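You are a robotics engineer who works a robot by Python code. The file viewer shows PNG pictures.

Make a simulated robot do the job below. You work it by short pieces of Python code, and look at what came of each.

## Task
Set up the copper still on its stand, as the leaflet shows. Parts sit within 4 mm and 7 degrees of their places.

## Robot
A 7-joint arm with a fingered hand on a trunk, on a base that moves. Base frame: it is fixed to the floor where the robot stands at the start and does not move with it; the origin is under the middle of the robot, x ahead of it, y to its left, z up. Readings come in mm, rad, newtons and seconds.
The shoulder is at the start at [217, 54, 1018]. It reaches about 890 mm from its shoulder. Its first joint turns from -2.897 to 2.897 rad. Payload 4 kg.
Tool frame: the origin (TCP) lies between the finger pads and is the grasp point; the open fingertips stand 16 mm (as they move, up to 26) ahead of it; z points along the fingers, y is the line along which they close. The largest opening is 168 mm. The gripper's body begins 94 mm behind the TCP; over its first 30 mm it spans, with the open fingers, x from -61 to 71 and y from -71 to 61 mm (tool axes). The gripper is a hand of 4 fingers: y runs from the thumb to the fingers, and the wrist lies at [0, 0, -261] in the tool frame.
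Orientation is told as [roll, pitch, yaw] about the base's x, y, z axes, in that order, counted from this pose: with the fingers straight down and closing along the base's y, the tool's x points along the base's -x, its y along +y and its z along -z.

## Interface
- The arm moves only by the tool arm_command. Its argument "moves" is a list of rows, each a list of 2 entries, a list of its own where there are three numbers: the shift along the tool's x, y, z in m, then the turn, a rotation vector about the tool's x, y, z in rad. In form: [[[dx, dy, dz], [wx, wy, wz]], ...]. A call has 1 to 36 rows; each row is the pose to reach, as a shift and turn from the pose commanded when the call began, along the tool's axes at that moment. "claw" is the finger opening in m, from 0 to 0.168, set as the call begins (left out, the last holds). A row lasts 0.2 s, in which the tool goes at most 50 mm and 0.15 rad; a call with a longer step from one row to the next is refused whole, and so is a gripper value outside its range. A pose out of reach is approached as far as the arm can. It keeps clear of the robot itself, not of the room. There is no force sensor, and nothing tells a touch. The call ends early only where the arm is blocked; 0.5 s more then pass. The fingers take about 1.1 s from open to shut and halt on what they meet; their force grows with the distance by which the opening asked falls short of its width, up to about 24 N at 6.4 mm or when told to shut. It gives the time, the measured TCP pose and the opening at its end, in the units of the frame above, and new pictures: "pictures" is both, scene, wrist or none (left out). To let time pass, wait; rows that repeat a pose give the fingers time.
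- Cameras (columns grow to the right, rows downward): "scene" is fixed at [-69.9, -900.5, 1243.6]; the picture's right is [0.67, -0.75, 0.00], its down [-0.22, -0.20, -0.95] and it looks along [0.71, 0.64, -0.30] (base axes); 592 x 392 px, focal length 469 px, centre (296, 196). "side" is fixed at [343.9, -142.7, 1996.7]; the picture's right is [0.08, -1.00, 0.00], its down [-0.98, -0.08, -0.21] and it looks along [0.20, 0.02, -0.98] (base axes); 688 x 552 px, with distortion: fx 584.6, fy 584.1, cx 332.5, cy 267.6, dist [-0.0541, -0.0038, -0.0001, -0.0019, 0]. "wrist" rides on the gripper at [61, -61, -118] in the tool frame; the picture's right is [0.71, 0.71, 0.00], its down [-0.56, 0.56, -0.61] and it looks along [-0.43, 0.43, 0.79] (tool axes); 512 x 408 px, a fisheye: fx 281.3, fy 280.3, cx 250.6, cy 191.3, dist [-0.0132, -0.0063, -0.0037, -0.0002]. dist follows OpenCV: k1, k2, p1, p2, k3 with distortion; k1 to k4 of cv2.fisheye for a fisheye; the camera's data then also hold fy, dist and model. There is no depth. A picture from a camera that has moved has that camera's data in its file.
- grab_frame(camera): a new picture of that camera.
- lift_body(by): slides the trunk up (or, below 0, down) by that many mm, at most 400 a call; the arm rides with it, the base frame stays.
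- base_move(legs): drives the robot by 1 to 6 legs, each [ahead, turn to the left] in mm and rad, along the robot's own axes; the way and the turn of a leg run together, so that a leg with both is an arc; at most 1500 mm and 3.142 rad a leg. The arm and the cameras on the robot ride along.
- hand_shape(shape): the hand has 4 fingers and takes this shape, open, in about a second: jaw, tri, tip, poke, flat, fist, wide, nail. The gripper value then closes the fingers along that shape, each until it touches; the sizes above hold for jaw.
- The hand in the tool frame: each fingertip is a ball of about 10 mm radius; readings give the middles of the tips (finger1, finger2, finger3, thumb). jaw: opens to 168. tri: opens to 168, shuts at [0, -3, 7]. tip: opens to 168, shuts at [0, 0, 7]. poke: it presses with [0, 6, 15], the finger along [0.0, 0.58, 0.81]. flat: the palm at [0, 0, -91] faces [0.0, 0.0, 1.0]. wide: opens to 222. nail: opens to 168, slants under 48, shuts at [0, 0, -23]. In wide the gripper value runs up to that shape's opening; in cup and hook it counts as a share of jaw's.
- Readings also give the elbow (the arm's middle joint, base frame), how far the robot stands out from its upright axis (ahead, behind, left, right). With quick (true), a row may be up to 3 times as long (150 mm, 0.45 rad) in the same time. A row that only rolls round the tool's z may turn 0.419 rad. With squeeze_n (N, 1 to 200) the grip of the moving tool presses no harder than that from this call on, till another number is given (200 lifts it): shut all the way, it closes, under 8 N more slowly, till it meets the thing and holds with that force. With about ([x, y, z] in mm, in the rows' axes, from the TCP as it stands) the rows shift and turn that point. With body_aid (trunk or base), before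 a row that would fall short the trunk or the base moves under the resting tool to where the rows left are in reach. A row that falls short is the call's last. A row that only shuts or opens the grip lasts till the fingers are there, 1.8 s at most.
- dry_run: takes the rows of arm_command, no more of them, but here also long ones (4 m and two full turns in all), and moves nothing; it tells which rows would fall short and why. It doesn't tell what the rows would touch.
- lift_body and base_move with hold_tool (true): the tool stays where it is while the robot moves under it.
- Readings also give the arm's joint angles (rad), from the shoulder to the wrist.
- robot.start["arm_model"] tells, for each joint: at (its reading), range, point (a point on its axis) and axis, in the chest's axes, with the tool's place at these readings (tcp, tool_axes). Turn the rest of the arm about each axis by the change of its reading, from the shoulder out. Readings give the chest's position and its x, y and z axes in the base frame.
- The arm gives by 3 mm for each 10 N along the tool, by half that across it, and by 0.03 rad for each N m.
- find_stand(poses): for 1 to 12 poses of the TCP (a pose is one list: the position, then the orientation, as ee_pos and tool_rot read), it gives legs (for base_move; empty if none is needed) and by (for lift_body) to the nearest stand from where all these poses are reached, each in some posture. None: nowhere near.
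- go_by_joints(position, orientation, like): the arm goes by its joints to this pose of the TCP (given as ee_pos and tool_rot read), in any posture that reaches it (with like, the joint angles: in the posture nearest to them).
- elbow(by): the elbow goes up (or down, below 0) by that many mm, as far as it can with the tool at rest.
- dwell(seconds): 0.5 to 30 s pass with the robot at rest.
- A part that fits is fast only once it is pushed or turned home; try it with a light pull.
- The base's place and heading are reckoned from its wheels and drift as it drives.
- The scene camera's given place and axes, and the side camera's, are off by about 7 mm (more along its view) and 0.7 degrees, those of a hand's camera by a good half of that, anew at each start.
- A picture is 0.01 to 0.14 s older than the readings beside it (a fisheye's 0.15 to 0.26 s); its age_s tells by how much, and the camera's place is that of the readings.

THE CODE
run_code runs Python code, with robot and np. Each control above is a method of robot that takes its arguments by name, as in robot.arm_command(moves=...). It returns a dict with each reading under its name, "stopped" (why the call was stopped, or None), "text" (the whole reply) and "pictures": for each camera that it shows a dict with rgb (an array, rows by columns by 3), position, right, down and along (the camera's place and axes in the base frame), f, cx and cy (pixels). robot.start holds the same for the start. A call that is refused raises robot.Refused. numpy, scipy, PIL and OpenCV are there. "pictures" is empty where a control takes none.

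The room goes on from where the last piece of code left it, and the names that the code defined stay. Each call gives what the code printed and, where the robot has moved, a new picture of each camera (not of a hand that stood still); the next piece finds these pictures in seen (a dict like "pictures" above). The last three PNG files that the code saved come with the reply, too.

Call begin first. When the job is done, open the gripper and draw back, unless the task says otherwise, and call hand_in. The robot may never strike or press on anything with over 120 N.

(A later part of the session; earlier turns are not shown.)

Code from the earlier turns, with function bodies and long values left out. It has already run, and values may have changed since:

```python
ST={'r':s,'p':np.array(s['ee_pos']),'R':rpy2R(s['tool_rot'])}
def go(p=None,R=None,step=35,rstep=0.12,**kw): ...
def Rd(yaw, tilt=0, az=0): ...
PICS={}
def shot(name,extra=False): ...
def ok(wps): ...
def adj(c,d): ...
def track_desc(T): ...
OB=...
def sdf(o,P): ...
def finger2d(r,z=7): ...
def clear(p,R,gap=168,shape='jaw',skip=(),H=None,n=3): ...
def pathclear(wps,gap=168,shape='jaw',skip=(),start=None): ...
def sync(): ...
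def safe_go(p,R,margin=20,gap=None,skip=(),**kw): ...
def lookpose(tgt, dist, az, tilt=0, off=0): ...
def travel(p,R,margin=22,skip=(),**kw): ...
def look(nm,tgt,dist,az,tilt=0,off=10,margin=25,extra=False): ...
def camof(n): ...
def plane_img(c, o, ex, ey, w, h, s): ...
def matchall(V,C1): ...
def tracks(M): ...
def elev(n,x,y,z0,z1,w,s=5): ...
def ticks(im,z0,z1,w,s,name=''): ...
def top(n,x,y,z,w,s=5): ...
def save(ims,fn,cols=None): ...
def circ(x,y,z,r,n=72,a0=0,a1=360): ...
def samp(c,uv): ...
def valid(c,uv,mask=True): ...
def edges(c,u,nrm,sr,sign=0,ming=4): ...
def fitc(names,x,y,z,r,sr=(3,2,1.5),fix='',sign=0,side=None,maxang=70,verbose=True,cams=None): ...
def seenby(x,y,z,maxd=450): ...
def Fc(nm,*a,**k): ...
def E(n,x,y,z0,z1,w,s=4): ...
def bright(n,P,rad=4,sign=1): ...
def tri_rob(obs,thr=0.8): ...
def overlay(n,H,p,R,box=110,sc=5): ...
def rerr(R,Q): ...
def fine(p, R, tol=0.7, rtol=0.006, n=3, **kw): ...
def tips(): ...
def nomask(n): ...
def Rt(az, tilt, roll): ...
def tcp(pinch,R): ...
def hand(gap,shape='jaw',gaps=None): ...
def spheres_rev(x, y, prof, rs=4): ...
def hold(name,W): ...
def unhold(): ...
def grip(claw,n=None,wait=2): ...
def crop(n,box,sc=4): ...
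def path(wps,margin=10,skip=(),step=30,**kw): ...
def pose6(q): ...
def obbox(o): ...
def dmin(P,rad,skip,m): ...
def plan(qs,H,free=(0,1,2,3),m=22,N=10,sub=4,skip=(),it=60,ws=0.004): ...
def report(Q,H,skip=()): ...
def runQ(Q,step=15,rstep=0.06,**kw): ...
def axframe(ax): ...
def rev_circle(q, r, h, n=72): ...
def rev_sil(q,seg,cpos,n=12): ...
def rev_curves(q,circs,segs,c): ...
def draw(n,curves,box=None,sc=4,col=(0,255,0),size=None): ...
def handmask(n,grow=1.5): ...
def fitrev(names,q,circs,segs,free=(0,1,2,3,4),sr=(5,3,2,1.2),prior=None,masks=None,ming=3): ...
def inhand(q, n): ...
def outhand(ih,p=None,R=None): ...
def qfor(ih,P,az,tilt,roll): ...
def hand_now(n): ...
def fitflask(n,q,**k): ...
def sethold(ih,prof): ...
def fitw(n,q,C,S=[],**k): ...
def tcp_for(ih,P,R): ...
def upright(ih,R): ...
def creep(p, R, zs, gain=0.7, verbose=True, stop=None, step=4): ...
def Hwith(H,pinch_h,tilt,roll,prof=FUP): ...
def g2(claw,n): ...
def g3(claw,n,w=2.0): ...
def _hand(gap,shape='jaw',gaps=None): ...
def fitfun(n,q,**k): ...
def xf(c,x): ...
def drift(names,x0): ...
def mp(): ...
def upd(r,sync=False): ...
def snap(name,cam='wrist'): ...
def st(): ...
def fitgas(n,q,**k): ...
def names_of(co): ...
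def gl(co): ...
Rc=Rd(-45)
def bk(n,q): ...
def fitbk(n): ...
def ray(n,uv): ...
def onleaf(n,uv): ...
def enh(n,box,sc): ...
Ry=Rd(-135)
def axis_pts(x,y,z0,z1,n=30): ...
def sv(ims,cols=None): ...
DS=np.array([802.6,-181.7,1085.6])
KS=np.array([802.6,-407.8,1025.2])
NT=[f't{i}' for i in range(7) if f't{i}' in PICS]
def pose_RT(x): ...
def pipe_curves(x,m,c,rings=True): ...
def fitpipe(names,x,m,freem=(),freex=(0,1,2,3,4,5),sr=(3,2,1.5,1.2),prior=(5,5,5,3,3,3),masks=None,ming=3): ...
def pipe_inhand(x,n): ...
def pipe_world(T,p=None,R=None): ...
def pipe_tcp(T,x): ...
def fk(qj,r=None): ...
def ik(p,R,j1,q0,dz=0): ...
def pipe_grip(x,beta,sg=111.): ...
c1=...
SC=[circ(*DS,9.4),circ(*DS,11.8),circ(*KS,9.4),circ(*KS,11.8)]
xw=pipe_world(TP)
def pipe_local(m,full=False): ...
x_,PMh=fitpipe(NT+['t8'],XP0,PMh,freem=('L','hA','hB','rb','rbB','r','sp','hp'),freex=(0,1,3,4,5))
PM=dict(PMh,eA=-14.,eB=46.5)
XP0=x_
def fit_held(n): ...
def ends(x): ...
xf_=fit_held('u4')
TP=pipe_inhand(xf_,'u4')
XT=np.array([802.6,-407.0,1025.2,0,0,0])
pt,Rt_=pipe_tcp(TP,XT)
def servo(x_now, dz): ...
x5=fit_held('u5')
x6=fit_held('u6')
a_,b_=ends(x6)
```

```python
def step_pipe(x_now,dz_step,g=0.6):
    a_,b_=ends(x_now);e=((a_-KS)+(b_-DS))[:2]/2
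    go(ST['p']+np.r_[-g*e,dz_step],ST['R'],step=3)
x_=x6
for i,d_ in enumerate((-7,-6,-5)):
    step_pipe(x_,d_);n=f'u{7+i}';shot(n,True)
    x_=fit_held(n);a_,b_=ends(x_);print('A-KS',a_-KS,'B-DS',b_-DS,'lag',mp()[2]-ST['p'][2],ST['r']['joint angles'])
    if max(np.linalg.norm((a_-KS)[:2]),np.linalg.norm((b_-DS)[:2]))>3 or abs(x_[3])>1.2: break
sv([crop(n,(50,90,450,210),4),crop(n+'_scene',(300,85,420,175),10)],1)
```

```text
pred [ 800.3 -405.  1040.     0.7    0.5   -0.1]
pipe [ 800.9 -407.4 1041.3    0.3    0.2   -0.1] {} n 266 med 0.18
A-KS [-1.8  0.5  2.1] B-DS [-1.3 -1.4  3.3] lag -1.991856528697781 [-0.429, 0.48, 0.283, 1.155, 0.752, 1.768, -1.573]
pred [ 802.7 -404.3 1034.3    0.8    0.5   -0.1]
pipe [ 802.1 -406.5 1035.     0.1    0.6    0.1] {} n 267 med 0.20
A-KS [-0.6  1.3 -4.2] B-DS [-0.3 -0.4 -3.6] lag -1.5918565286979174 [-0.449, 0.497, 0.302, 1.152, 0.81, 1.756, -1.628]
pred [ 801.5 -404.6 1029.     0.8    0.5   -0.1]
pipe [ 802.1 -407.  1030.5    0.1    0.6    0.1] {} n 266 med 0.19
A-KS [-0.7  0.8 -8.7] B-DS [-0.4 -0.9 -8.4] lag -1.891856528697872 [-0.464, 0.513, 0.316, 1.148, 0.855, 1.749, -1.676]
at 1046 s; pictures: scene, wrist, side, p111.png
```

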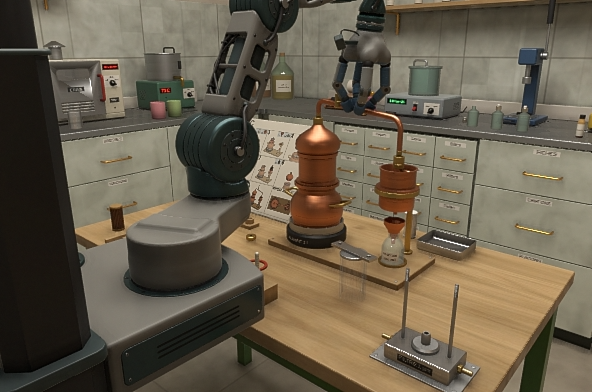

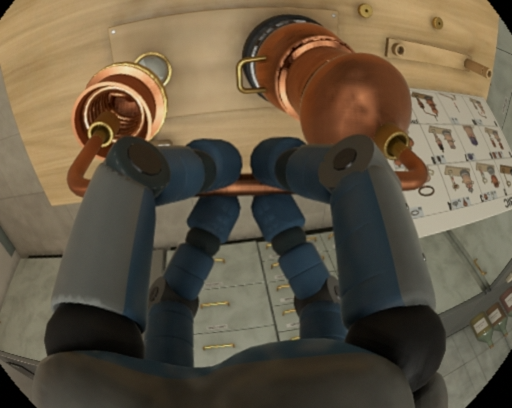

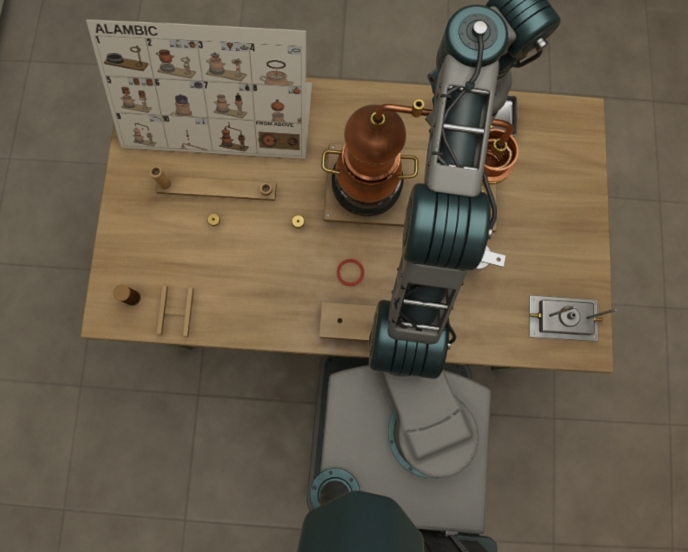

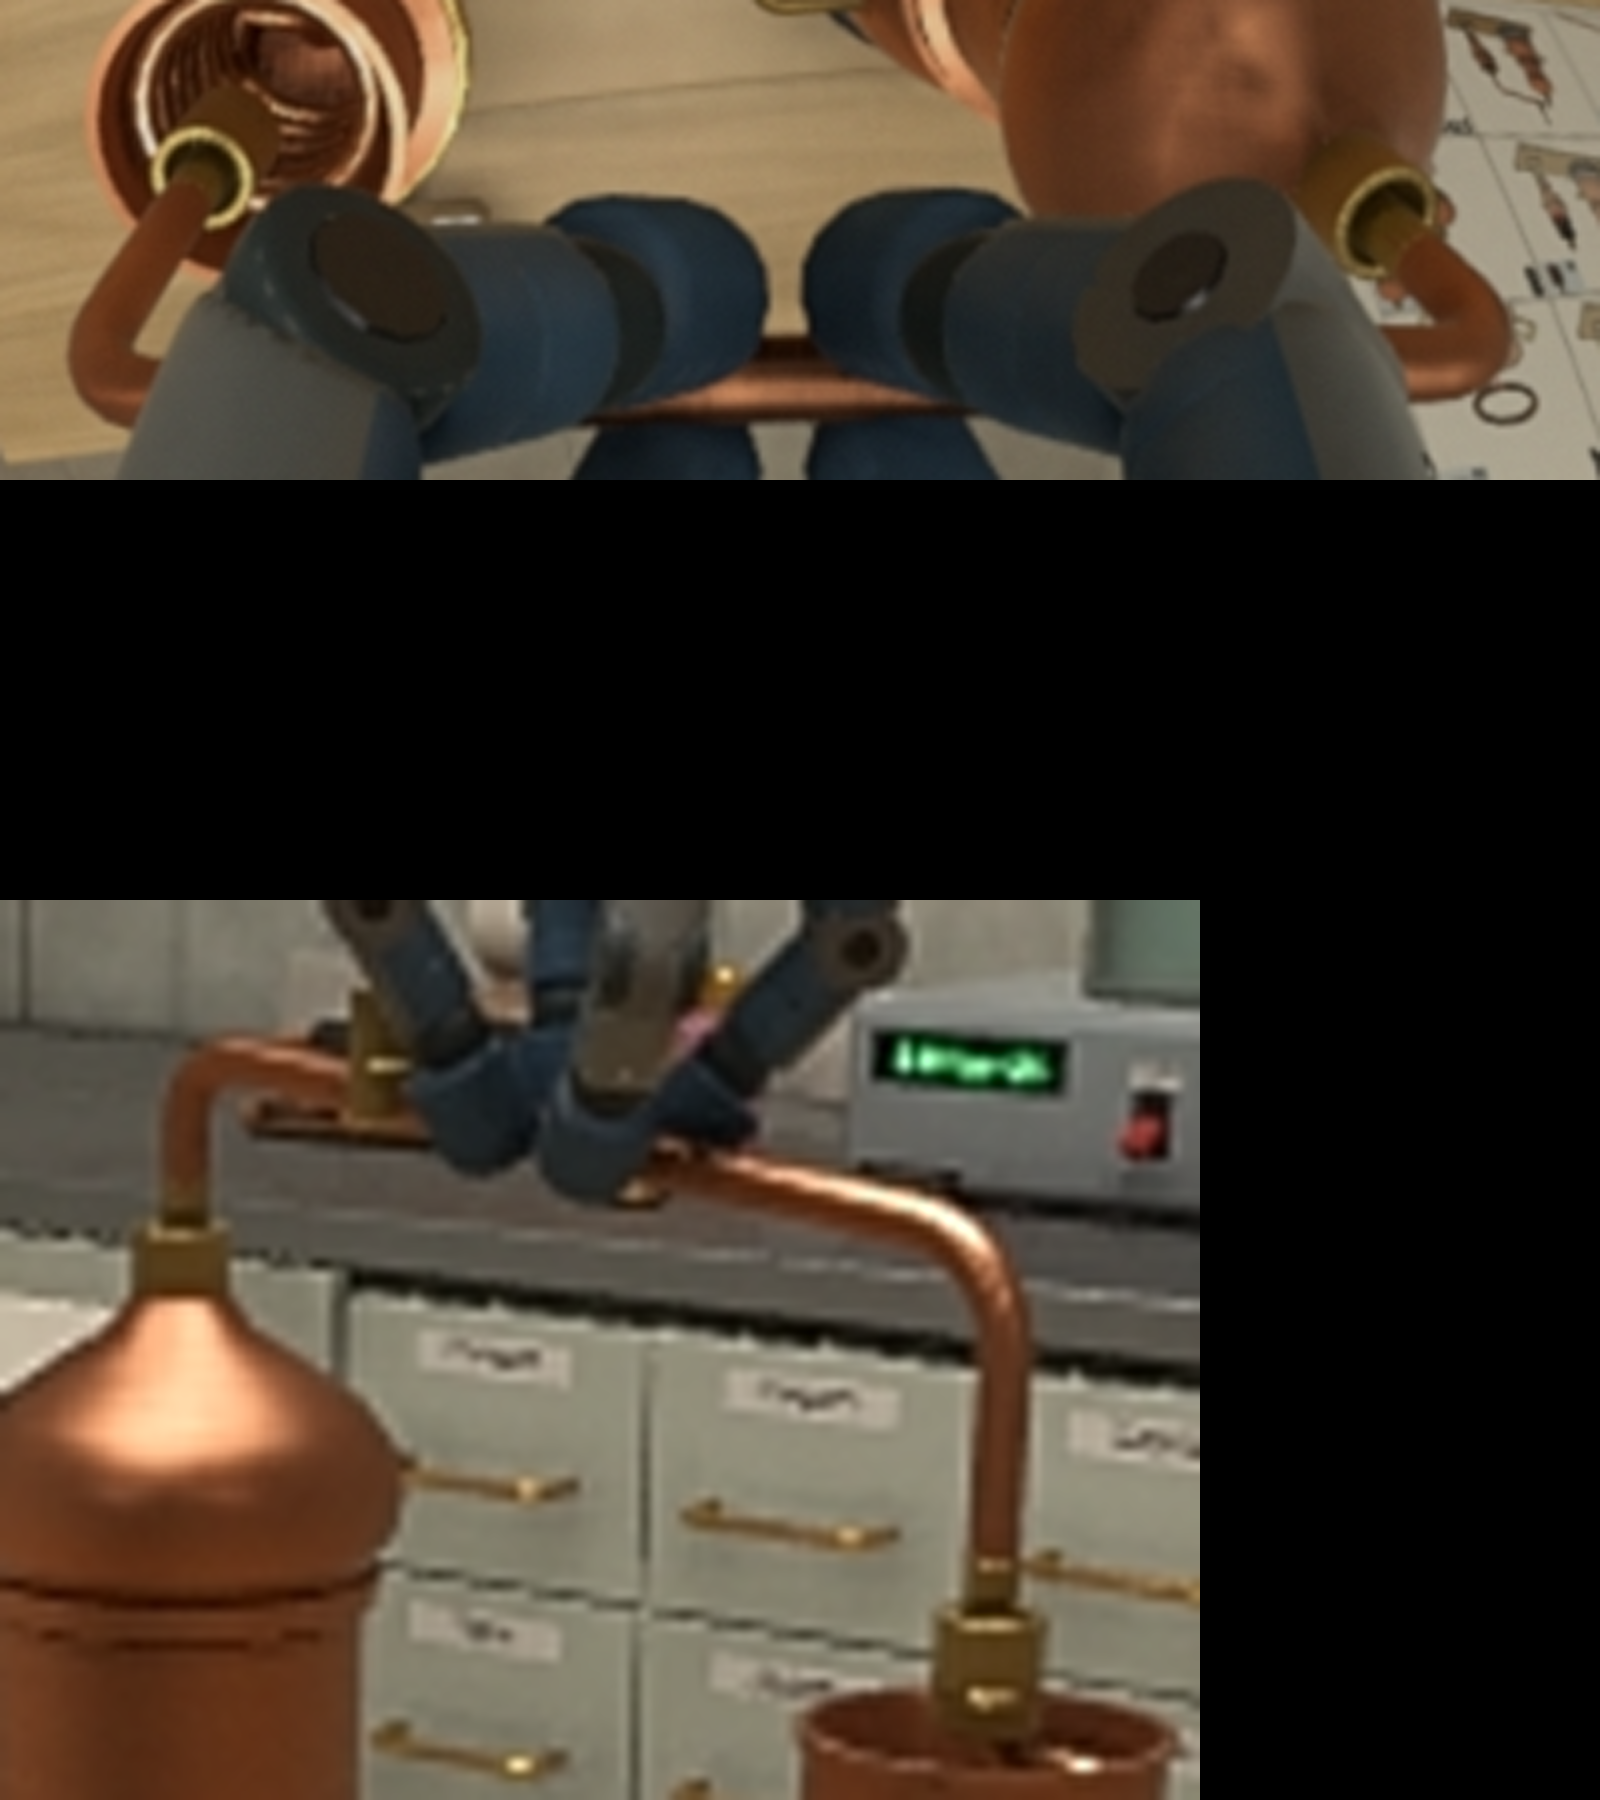

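```python
prev=None
for i in range(6):
    step_pipe(x_,-2.2,0.3);n=f'w{i}';shot(n,True)
    x_=fit_held(n);a_,b_=ends(x_);lag=PICS[n]['tp'][2]-ST['p'][2];print('A-KS',a_-KS,'B-DS',b_-DS,'lag %.1f'%lag,tips()[:,2])
    if lag>1.2: break
sv([crop(n,(50,90,450,210),4),crop(n+'_scene',(300,85,420,175),10)],1)
```

```text
pred [ 801.5 -406.3 1026.1    0.8    0.5   -0.1]
pipe [ 802.3 -407.  1028.4    0.     0.4   -0.1] {} n 264 med 0.17
A-KS [ -0.4   0.8 -10.8] B-DS [  0.2  -0.8 -10.6] lag -2.6 [5.8 6.3 5.9 4.2]
pred [ 803.1 -405.2 1025.1    0.8    0.5   -0.1]
pipe [ 802.2 -407.  1025.9    0.1    0.6   -0.1] {} n 256 med 0.20
A-KS [ -0.6   0.9 -13.3] B-DS [  0.3  -0.8 -13. ] lag -1.4 [5.8 6.3 5.9 4.2]
pred [ 803.  -406.  1022.7    0.7    0.4   -0. ]
pipe [ 802.8 -407.5 1024.1    0.1    0.5    0.2] {} n 252 med 0.22
A-KS [  0.1   0.3 -15.1] B-DS [ -0.2  -1.4 -14.6] lag -1.7 [5.8 6.3 5.9 5.2]
pred [ 803.  -405.9 1022.2    0.8    0.4   -0.1]
pipe [ 802.8 -407.6 1024.     0.     0.6    0.3] {} n 257 med 0.20
A-KS [  0.1   0.2 -15.2] B-DS [ -0.3  -1.4 -14.9] lag 0.1 [5.8 6.3 5.9 5.2]
pred [ 802.8 -405.6 1022.5    0.7    0.3   -0.1]
pipe [ 802.7 -407.6 1024.2    0.     0.5    0.2] {} n 249 med 0.24
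A-KS [ -0.    0.2 -15. ] B-DS [ -0.2  -1.4 -14.9] lag 2.5 [5.8 6.3 5.9 5.2]
at 1052 s; pictures: scene, wrist, side, p112.png
```

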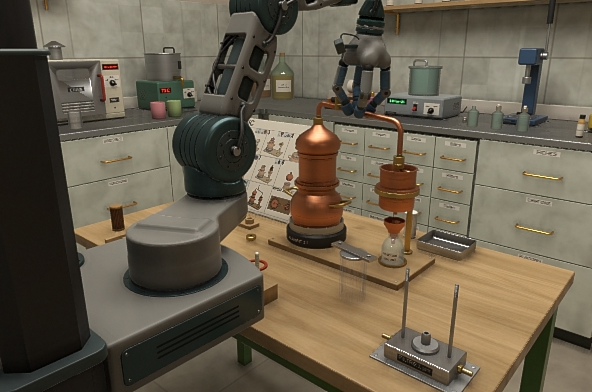

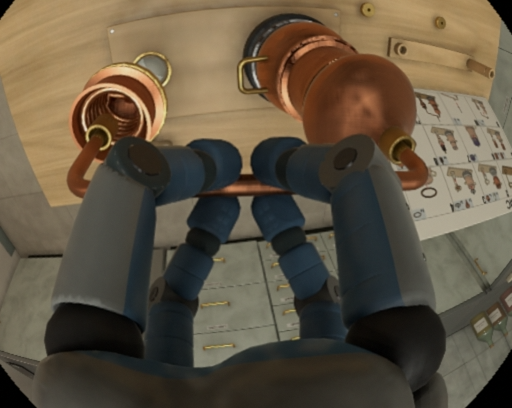

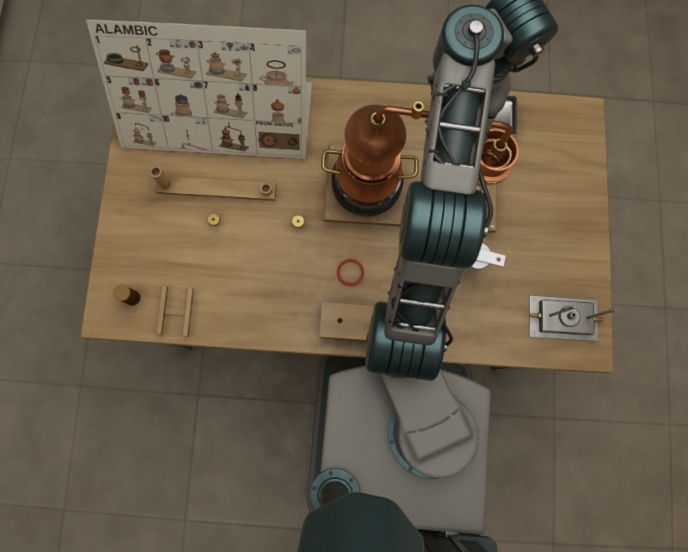

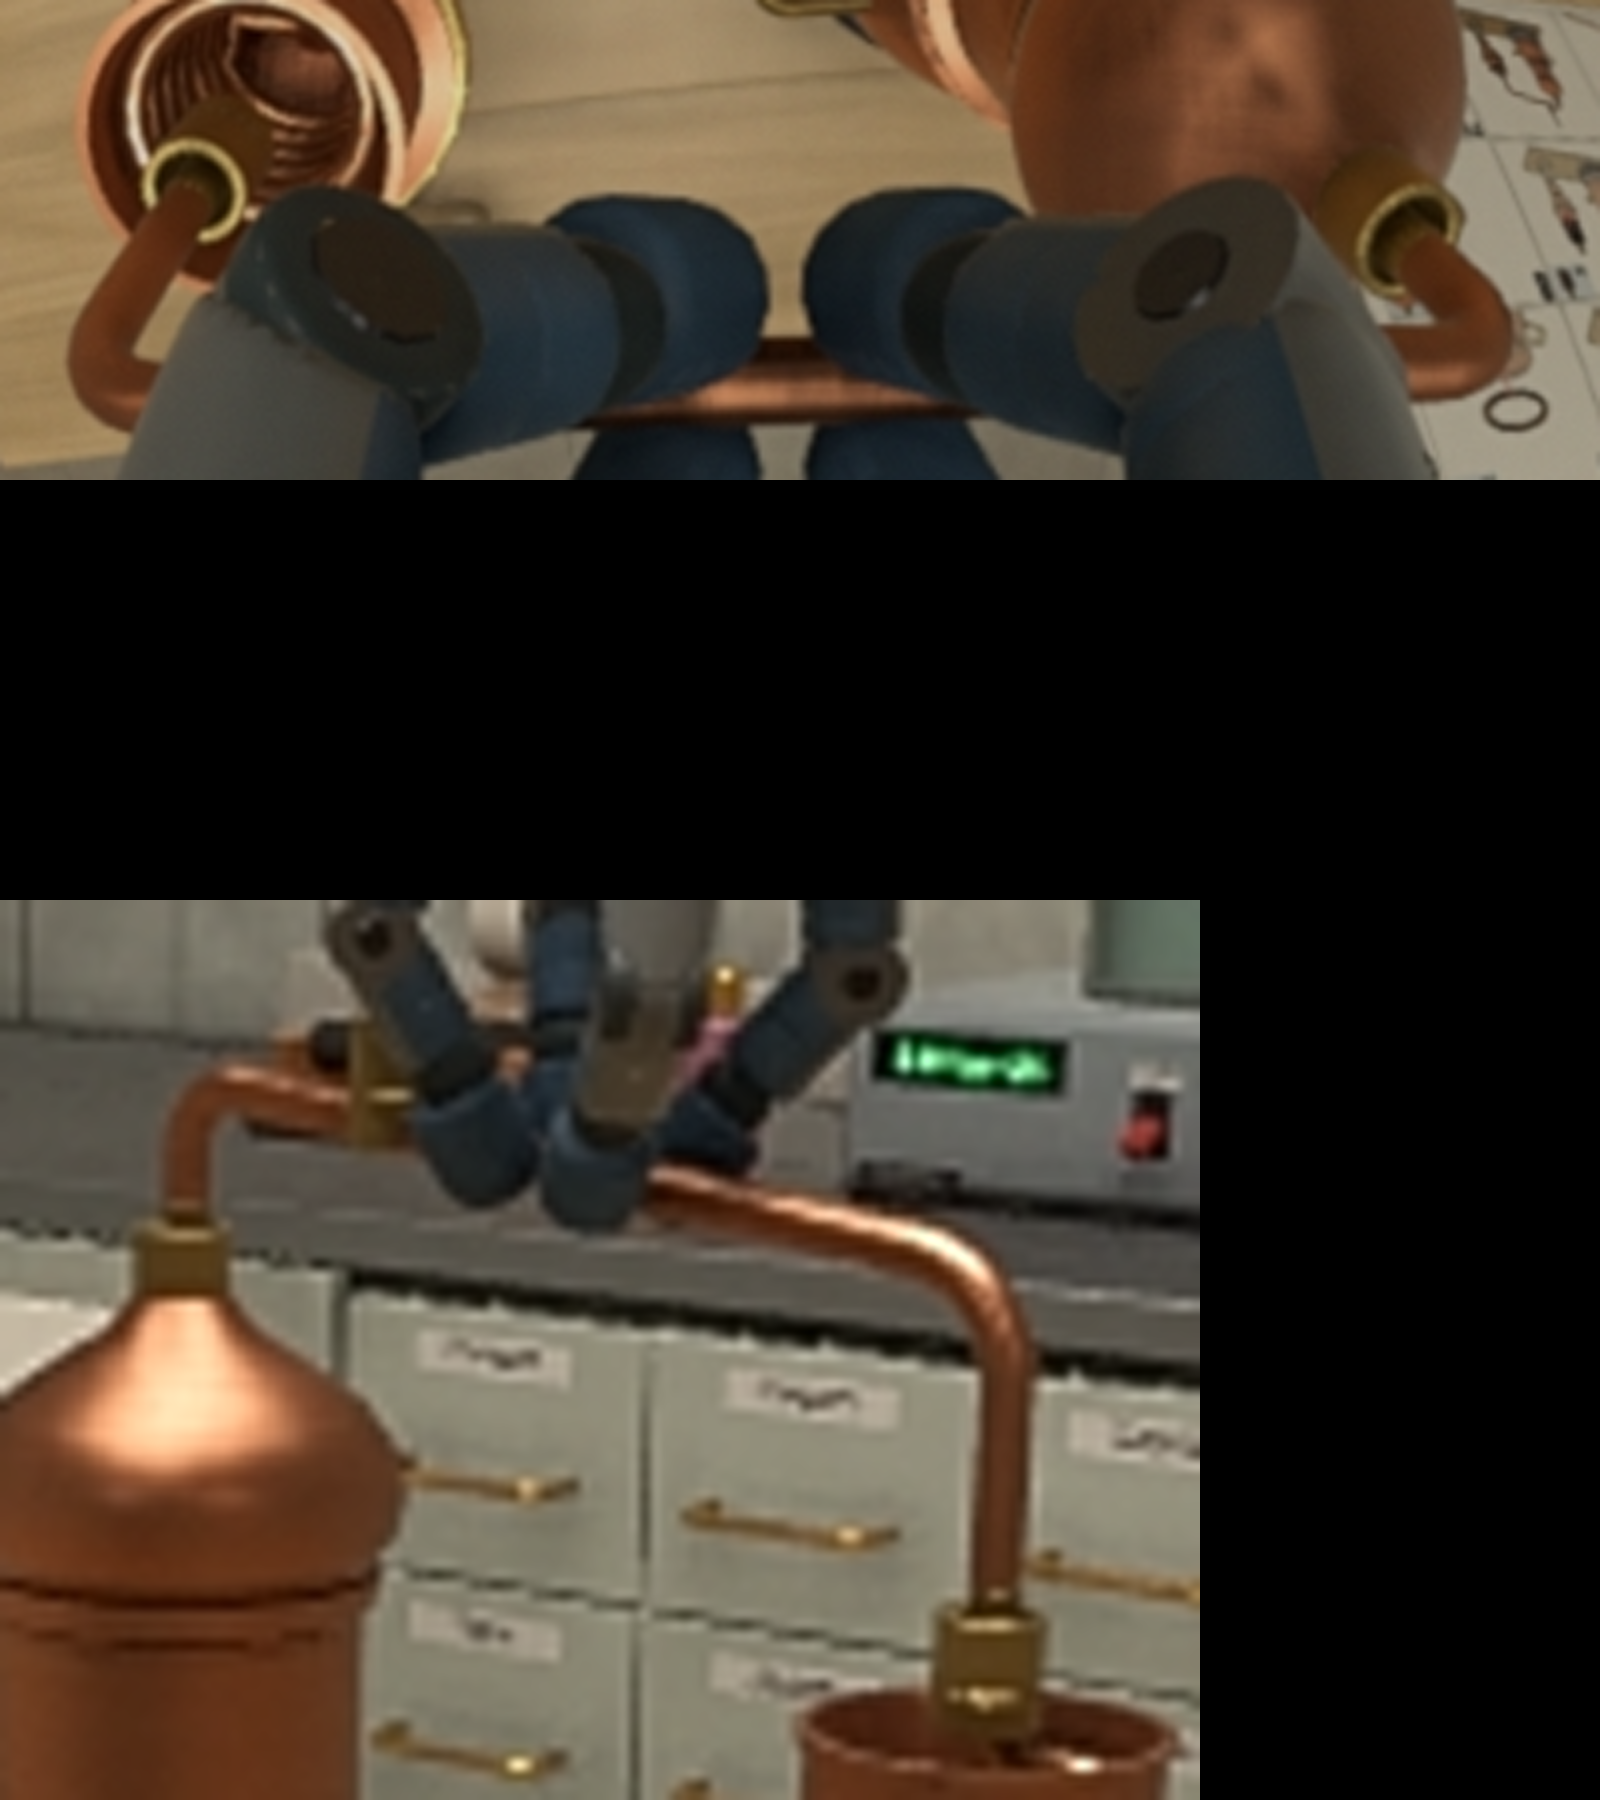

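```python
go(ST['p']+[0,0,3.5],ST['R'],step=2);print(mp()-ST['p'])
grip(0.0,3,wait=2)
grip(0.030,3,wait=3)
shot('w6',True)
grip(0.050,10,wait=2)
unhold()
go(ST['p']+[0,-3,14],ST['R'],step=4)
go(ST['p']+[0,-3,30],ST['R'],step=8)
print(ST['r']['joint angles'])
go(ST['p']+[0,0,8],Rc,rstep=0.04)
grip(0.168,20,wait=3)
shot('w7',True);print(mp(),ST['r']['joint angles'])
XF,_=fitpipe(['w7','w7_scene'],x_,dict(PM,eA=2.,eB=63.),masks={m:handmask(m,1) for m in ('w7','w7_scene')},prior=(3,3,3,2,2,2))
a_,b_=ends(XF);print('A-KS',a_-KS,'B-DS',b_-DS)
sv([draw('w7',SC+pipe_curves(XF,PM,camof('w7')),(56,40,456,240),4),crop('w7_scene',(300,85,420,175),9)],1)
```

```text
[ 1.2 -0.6 -0.4]
gap 19.3 tips [[17.9, -0.6, 6.0], [-0.5, 18.3, 6.3], [-18.9, 0.0, 5.6], [-0.3, -17.9, 6.2]] p [ 803.3 -298.8 1118.3]
gap 30.8 tips [[24.3, 0.3, 6.8], [0.5, 24.9, 6.9], [-25.1, 0.1, 7.3], [0.4, -23.9, 5.5]] p [ 804.  -297.4 1117.8]
gap 51.7 tips [[34.5, -0.1, 6.0], [-0.6, 33.8, 7.5], [-34.8, -0.4, 7.7], [-0.1, -35.5, 6.2]] p [ 804.  -297.4 1117.7]
[-0.349, 0.419, 0.262, 1.094, 0.531, 1.834, -1.365]
gap 168.1 tips [[94.8, 0.3, 7.2], [-0.1, 94.3, 6.7], [-94.0, -0.4, 6.5], [0.0, -94.6, 6.8]] p [ 802.8 -302.5 1170.3]
[ 802.8 -302.5 1170.3] [-0.361, 0.44, 0.209, 1.134, 0.03, 1.796, -0.902]
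pipe [ 802.6 -407.9 1024.1   -0.2    1.4    0.3] {} n 458 med 0.19
A-KS [ -0.4  -0.1 -15.1] B-DS [ -0.1  -1.5 -15.7]
at 1062 s; pictures: scene, wrist, side, p113.png
```

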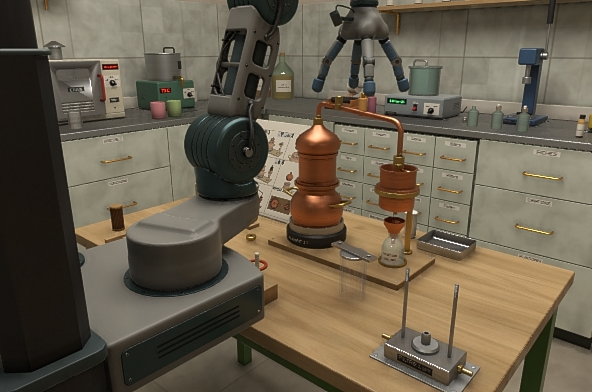

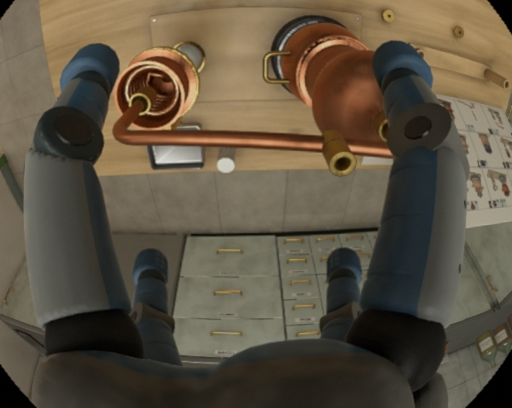

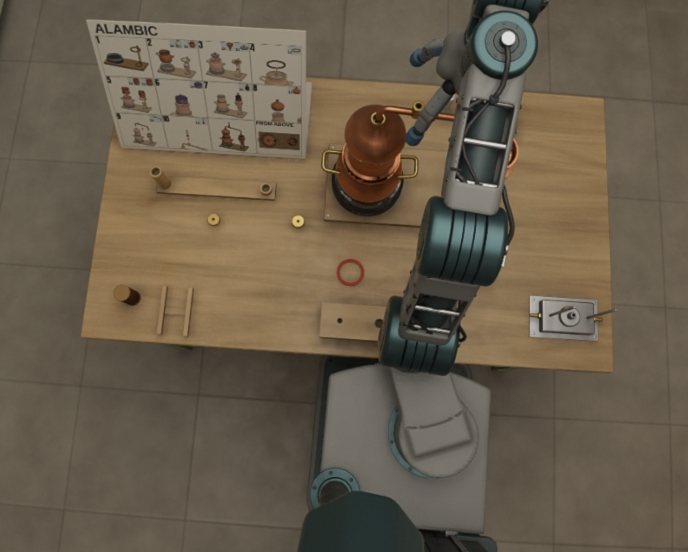

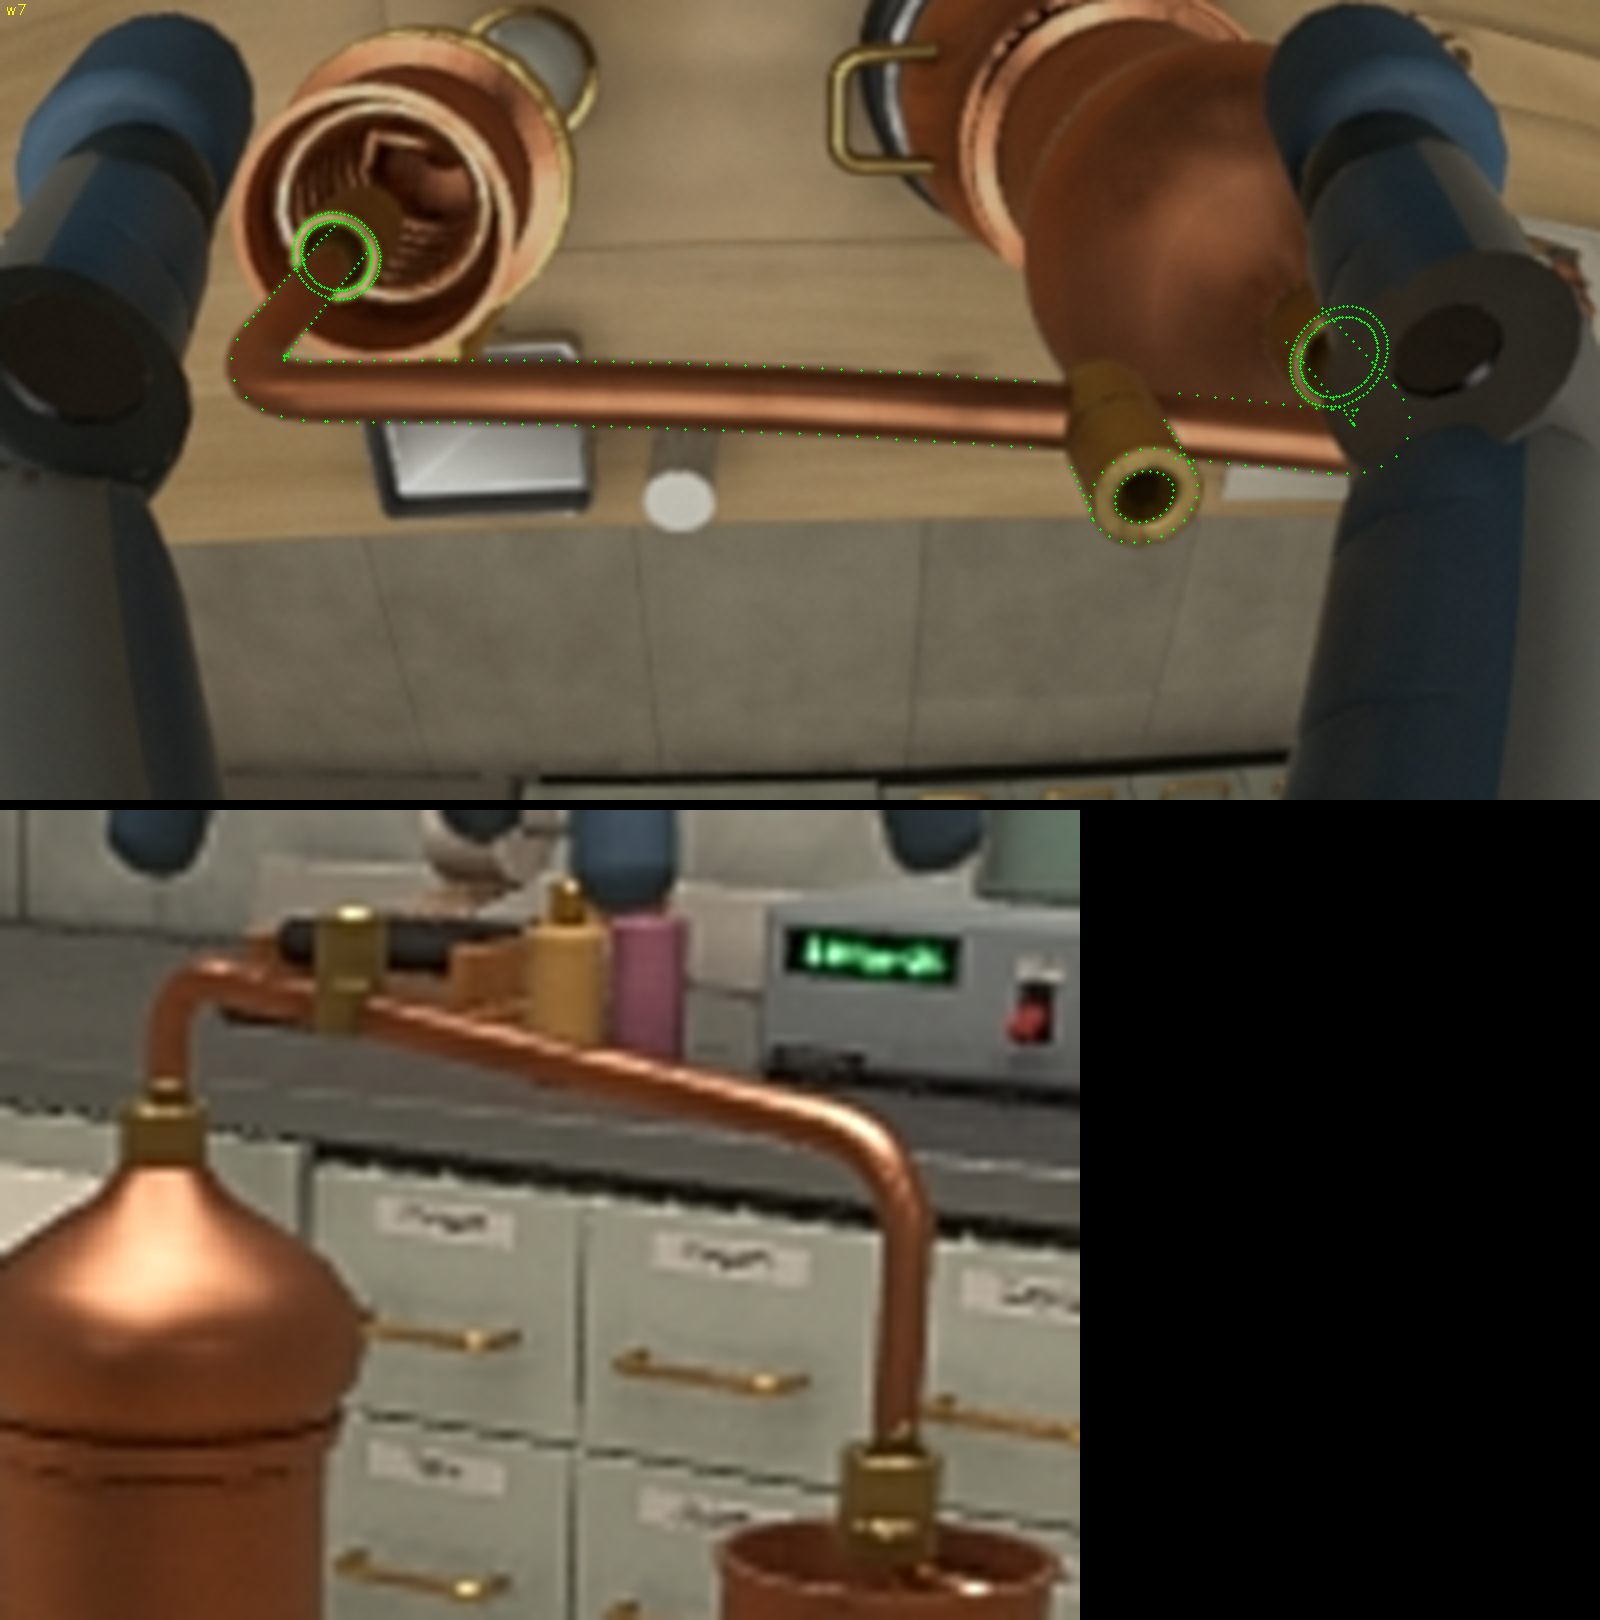

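```python
def set_pipe_ob(x):
    Rm_,t_=pose_RT(x);O=[]
    for P,r_ in pipe_local(PM):
        P=P@Rm_.T+t_
        idx=range(0,len(P),2) if len(P)==9 else (0,len(P)-1);idx=list(idx)
        for i0,i1 in zip(idx[:-1],idx[1:]): O.append(('cap',tuple(P[i0]),tuple(P[i1]),r_+0.3))
    O[-1]=('cyl',*(Rm_@np.array([0,PM['sp'],PM['hp']])+t_)[:2],9.2,1108,1140.5)
    OB['pipe']=O
set_pipe_ob(XF)
Rm_,t_=pose_RT(XF);PO=Rm_@np.array([0,PM['sp'],PM['hp']])+t_;print(PO)
for i,(p_,R_) in enumerate([(np.array([800,-243,1172.]),Rc),(np.array([804,-245,1175.]),Rd(-90)),(np.array([804,-250,1175.]),Rd(-135))]):
    path([(p_,R_)],margin=15);shot(f'x{10+i}',i==2);print(ST['r']['joint angles'])
NP=['x10','x11','x12']
P1=fitc(NP,*PO,8.9,sr=(3,2,1.2));P2=fitc(NP,*PO,4.8,sr=(3,2,1.2))
XF2,_=fitpipe(NP+['w7','w7_scene','x12_scene'],XF,dict(PM,eA=2.,eB=63.),masks={m:handmask(m,1) for m in NP+['w7','w7_scene','x12_scene']},prior=(3,3,3,2,2,2))
sv([draw(n,[circ(*P1),circ(*P2)],(200,40,300,200),5) for n in NP])
```

```text
[ 804.5 -242.6 1139.4]
clear (51.1, 'pipe', 'f2t', [802.0, -291.0, 1172.0])
[-0.44, 0.393, 0.229, 1.103, 0.003, 1.813, -0.75]
clear (46.4, 'pipe', 'f3t', [804.0, -245.0, 1175.0])
[-0.538, 0.534, 0.281, 1.028, 0.0, 1.836, -0.007]
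clear (46.7, 'pipe', 'f3t', [804.0, -245.0, 1175.0])
[-0.59, 0.621, 0.307, 0.993, 0.009, 1.845, 0.735]
fit [ 803.2 -243.4 1140.4    8.5] views 3 n 216 med 0.36
fit [ 803.2 -243.5 1140.5    5.2] views 3 n 214 med 0.27
pipe [ 802.7 -407.9 1024.2    0.1    0.8    0.2] {} n 1319 med 0.32
at 1068 s; pictures: scene, wrist, side, p114.png
```

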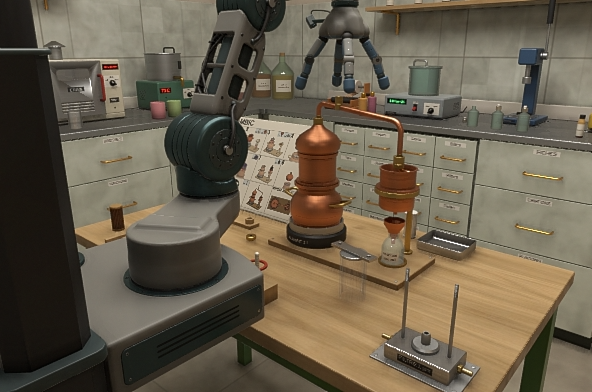

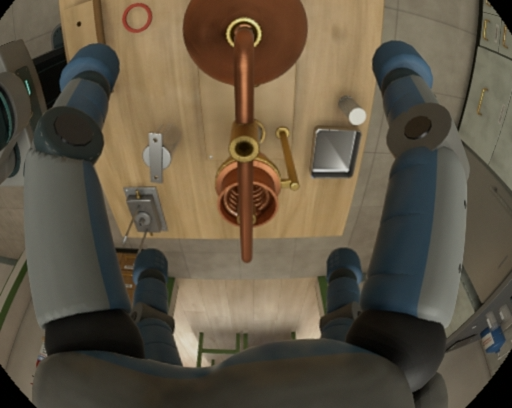

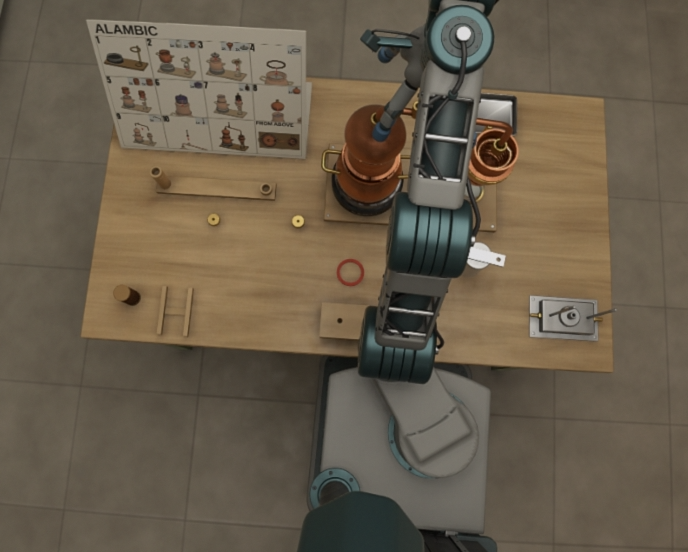

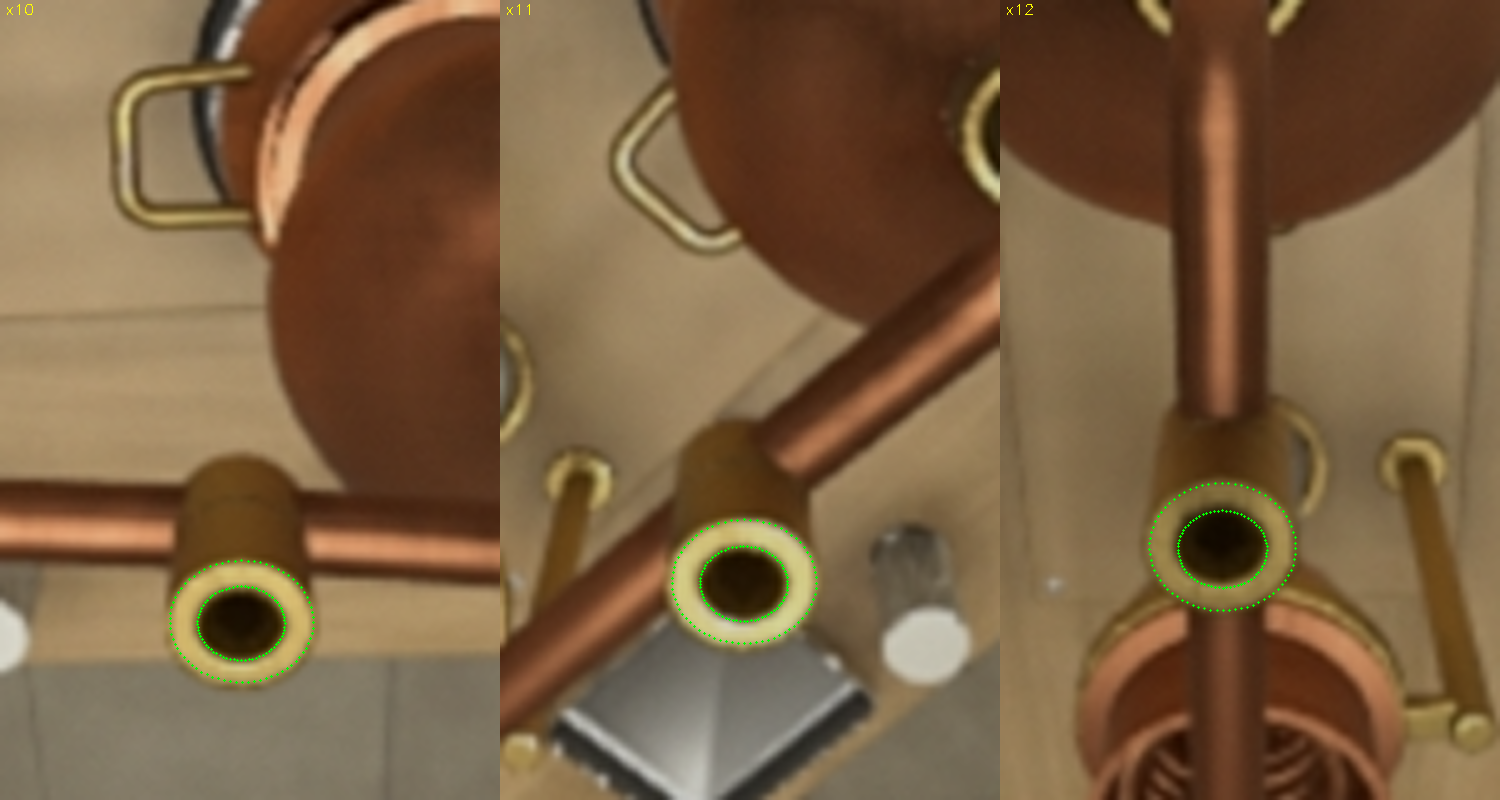

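```python
PO=np.array([803.2,-243.4,1140.4]);XF=XF2;set_pipe_ob(XF)
np.set_printoptions(precision=2,suppress=True)
th=np.array([492.7,-287.1,862.])
for j1 in (-2.0,-1.6,-1.2,-0.8,0.6,1.0,1.4,1.8):
    qq,e=ik(th,Rc,j1,[1.9*np.sign(-j1),0,2.3,0,0.8,-1]);print(qq,round(e,1),fk(qq)[2][1],fk(qq)[2][3])
for z in (1200,1215,1230,1245):
    print(z,[ (j1,round(ik(np.r_[PO[:2],z],Rc,j1,[-j1*1.1,0.3,1.1,0,1.8,-0.8])[0][5],2),round(ik(np.r_[PO[:2],z],Rc,j1,[-j1*1.1,0.3,1.1,0,1.8,-0.8])[1],1)) for j1 in (-0.6,-0.2,0.2)])
np.set_printoptions(precision=1,suppress=True)
for yaw in (-135,-45,45):
    Rz=Rd(yaw)
    w=[(np.array([700,-260,1175.]),Rd(-135+(yaw+135)/2)),(np.array([600,-275,1060.]),Rz),(np.array([540,-285,950.]),Rz),(th+[0,0,50],Rz),(th,Rz),(th+[0,0,50],Rz),(np.array([580,-280,980.]),Rz)]
    print(yaw,ok(w)[1][:260],clear(th,Rz,40,skip=('thermo',)))
print(ST['r']['trunk travel left (down, up)'])
```

```text
[-2.    2.36  0.23  2.27  0.02  0.64 -1.16] 4.9 [ 219.8  -174.39 1003.59] [ 308.23 -208.33 1330.58]
[-1.6   2.14  0.08  2.48  0.    0.58 -1.33] 0.0 [ 284.18 -160.03 1003.59] [ 332.24 -189.36 1342.04]
[-1.2   1.87 -0.01  2.57  0.    0.64 -1.46] 28.8 [ 349.06 -171.88 1003.59] [ 375.65 -193.25 1345.9 ]
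[-0.8   1.52 -0.03  2.57  0.    0.77 -1.51] 78.2 [ 404.22 -208.06 1003.59] [ 424.24 -225.99 1346.73]
[ 0.6  -1.7  -0.02  2.57  0.    0.71  0.31] 53.8 [ 423.48 -421.07 1003.59] [ 437.49 -394.02 1346.34]
[ 1.   -2.    0.01  2.57  0.    0.58  0.21] 6.1 [ 375.72 -466.56 1003.59] [ 396.24 -435.13 1345.43]
[ 1.4  -2.26  0.16  2.37  0.    0.61  0.06] 0.0 [ 314.01 -489.86 1003.59] [ 364.63 -432.47 1336.8 ]
[ 1.8  -2.36  0.29  2.19 -0.09  0.67 -0.18] 28.4 [ 248.1  -487.29 1003.59] [ 340.62 -431.08 1324.96]
1200 [(-0.6, np.float64(1.98), np.float64(0.0)), (-0.2, np.float64(1.92), np.float64(0.0)), (0.2, np.float64(1.96), np.float64(0.0))]
1215 [(-0.6, np.float64(2.01), np.float64(6.7)), (-0.2, np.float64(2.0), np.float64(0.0)), (0.2, np.float64(2.01), np.float64(4.6))]
1230 [(-0.6, np.float64(2.01), np.float64(16.5)), (-0.2, np.float64(2.01), np.float64(9.5)), (0.2, np.float64(2.01), np.float64(14.6))]
1245 [(-0.6, np.float64(2.01), np.float64(26.5)), (-0.2, np.float64(2.01), np.float64(19.8)), (0.2, np.float64(2.01), np.float64(24.7))]
-135 every row is in reach
fingertips at the last pose, as now bent (base frame): [[651.0, -214.0, 971.0], [652.0, -347.0, 971.0], [519.0, -347.0, 971.0], [518.0, -214.0, 971.0]] [(19.9, 'chest', 'f3'), (50.0, 'block', 'f1t'), (83.5, 'table', 'f1t')]
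-45 every row is in reach
fingertips at the last pose, as now bent (base frame): [[518.0, -214.0, 971.0], [651.0, -214.0, 971.0], [652.0, -347.0, 971.0], [519.0, -347.0, 971.0]] [(19.9, 'chest', 'f1'), (50.0, 'block', 'f1t'), (83.5, 'table', 'f1t')]
45 would fall short: row 2, 3, 4, 5, 6, 7 (row 2: joint 7 at its end (1 is at the shoulder); short by 17.0 mm and 0.524 rad; another posture of the arm reaches the last pose; with body_aid the robot looks for a place from which the rows are in reach)
fingertips a [(19.9, 'chest', 'f1'), (50.0, 'block', 'f1t'), (83.5, 'table', 'f1t')]
[-567.0, 23.0]
at 1068 s; pictures: scene, wrist, side
```

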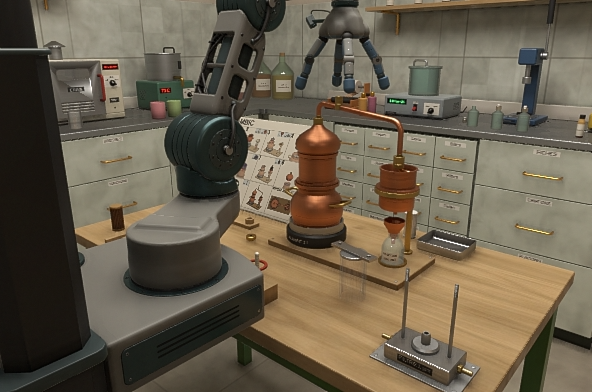

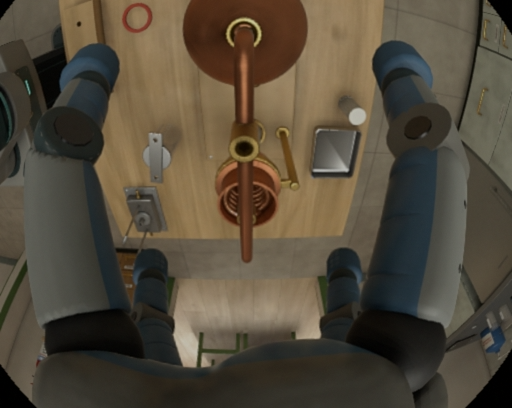

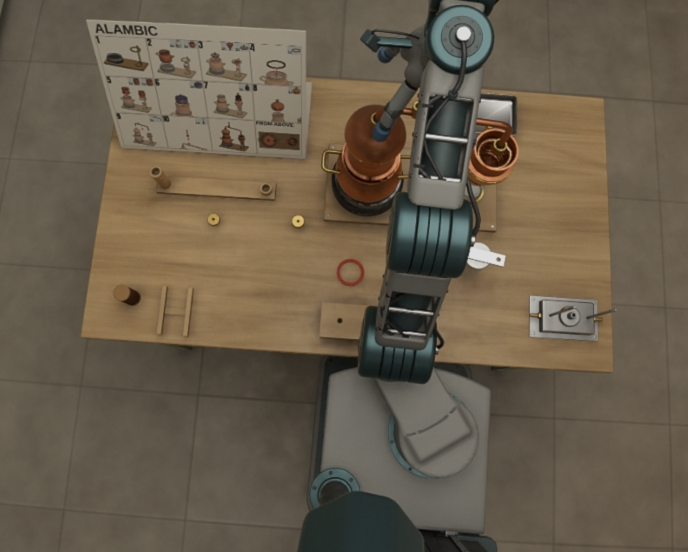

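```python
grip(0.09,wait=3)
WP=[(np.array([700,-262,1175.]),Ry),(np.array([610,-275,1070.]),Ry),(np.array([550,-280,950.]),Ry),(np.array([530,-290,895.]),Ry)]
path(WP,margin=18,step=25);print(ST['r']['joint angles'],ST['r']['trunk travel left (down, up)'])
shot('y0',True)
path([(np.array([495,-262,890.]),Ry)],margin=12,step=15);shot('y1');print(ST['r']['joint angles'])
path([(np.array([495,-300,905.]),Ry)],margin=12,step=15);shot('y2');print(ST['r']['joint angles'])
sv([E(n,492.7,-287.1,780,880,40,8) for n in ('y0','y1','y2')]+[crop('y1',(200,100,300,230),6)])
```

```text
gap 90.0 tips [[54.8, 0.6, 7.3], [0.0, 53.9, 6.6], [-54.2, -0.2, 6.2], [0.2, -55.0, 6.7]] p [ 804.8 -250.5 1172.4]
clear (22.4, 'pipe', 'f1t', [758.0, -255.0, 1175.0])
[-1.147, 1.724, -0.15, 2.58, -0.002, 0.717, 0.197] [-567.0, 23.0]
clear (12.9, 'chest', 'f3', [495.0, -262.0, 890.0])
[-1.429, 1.918, -0.131, 2.58, 0.0, 0.696, 0.286]
clear (12.9, 'chest', 'f3', [495.0, -272.0, 894.0])
[-1.51, 2.117, -0.063, 2.442, 0.0, 0.768, 0.166]
at 1080 s; pictures: scene, wrist, side, p115.png
```

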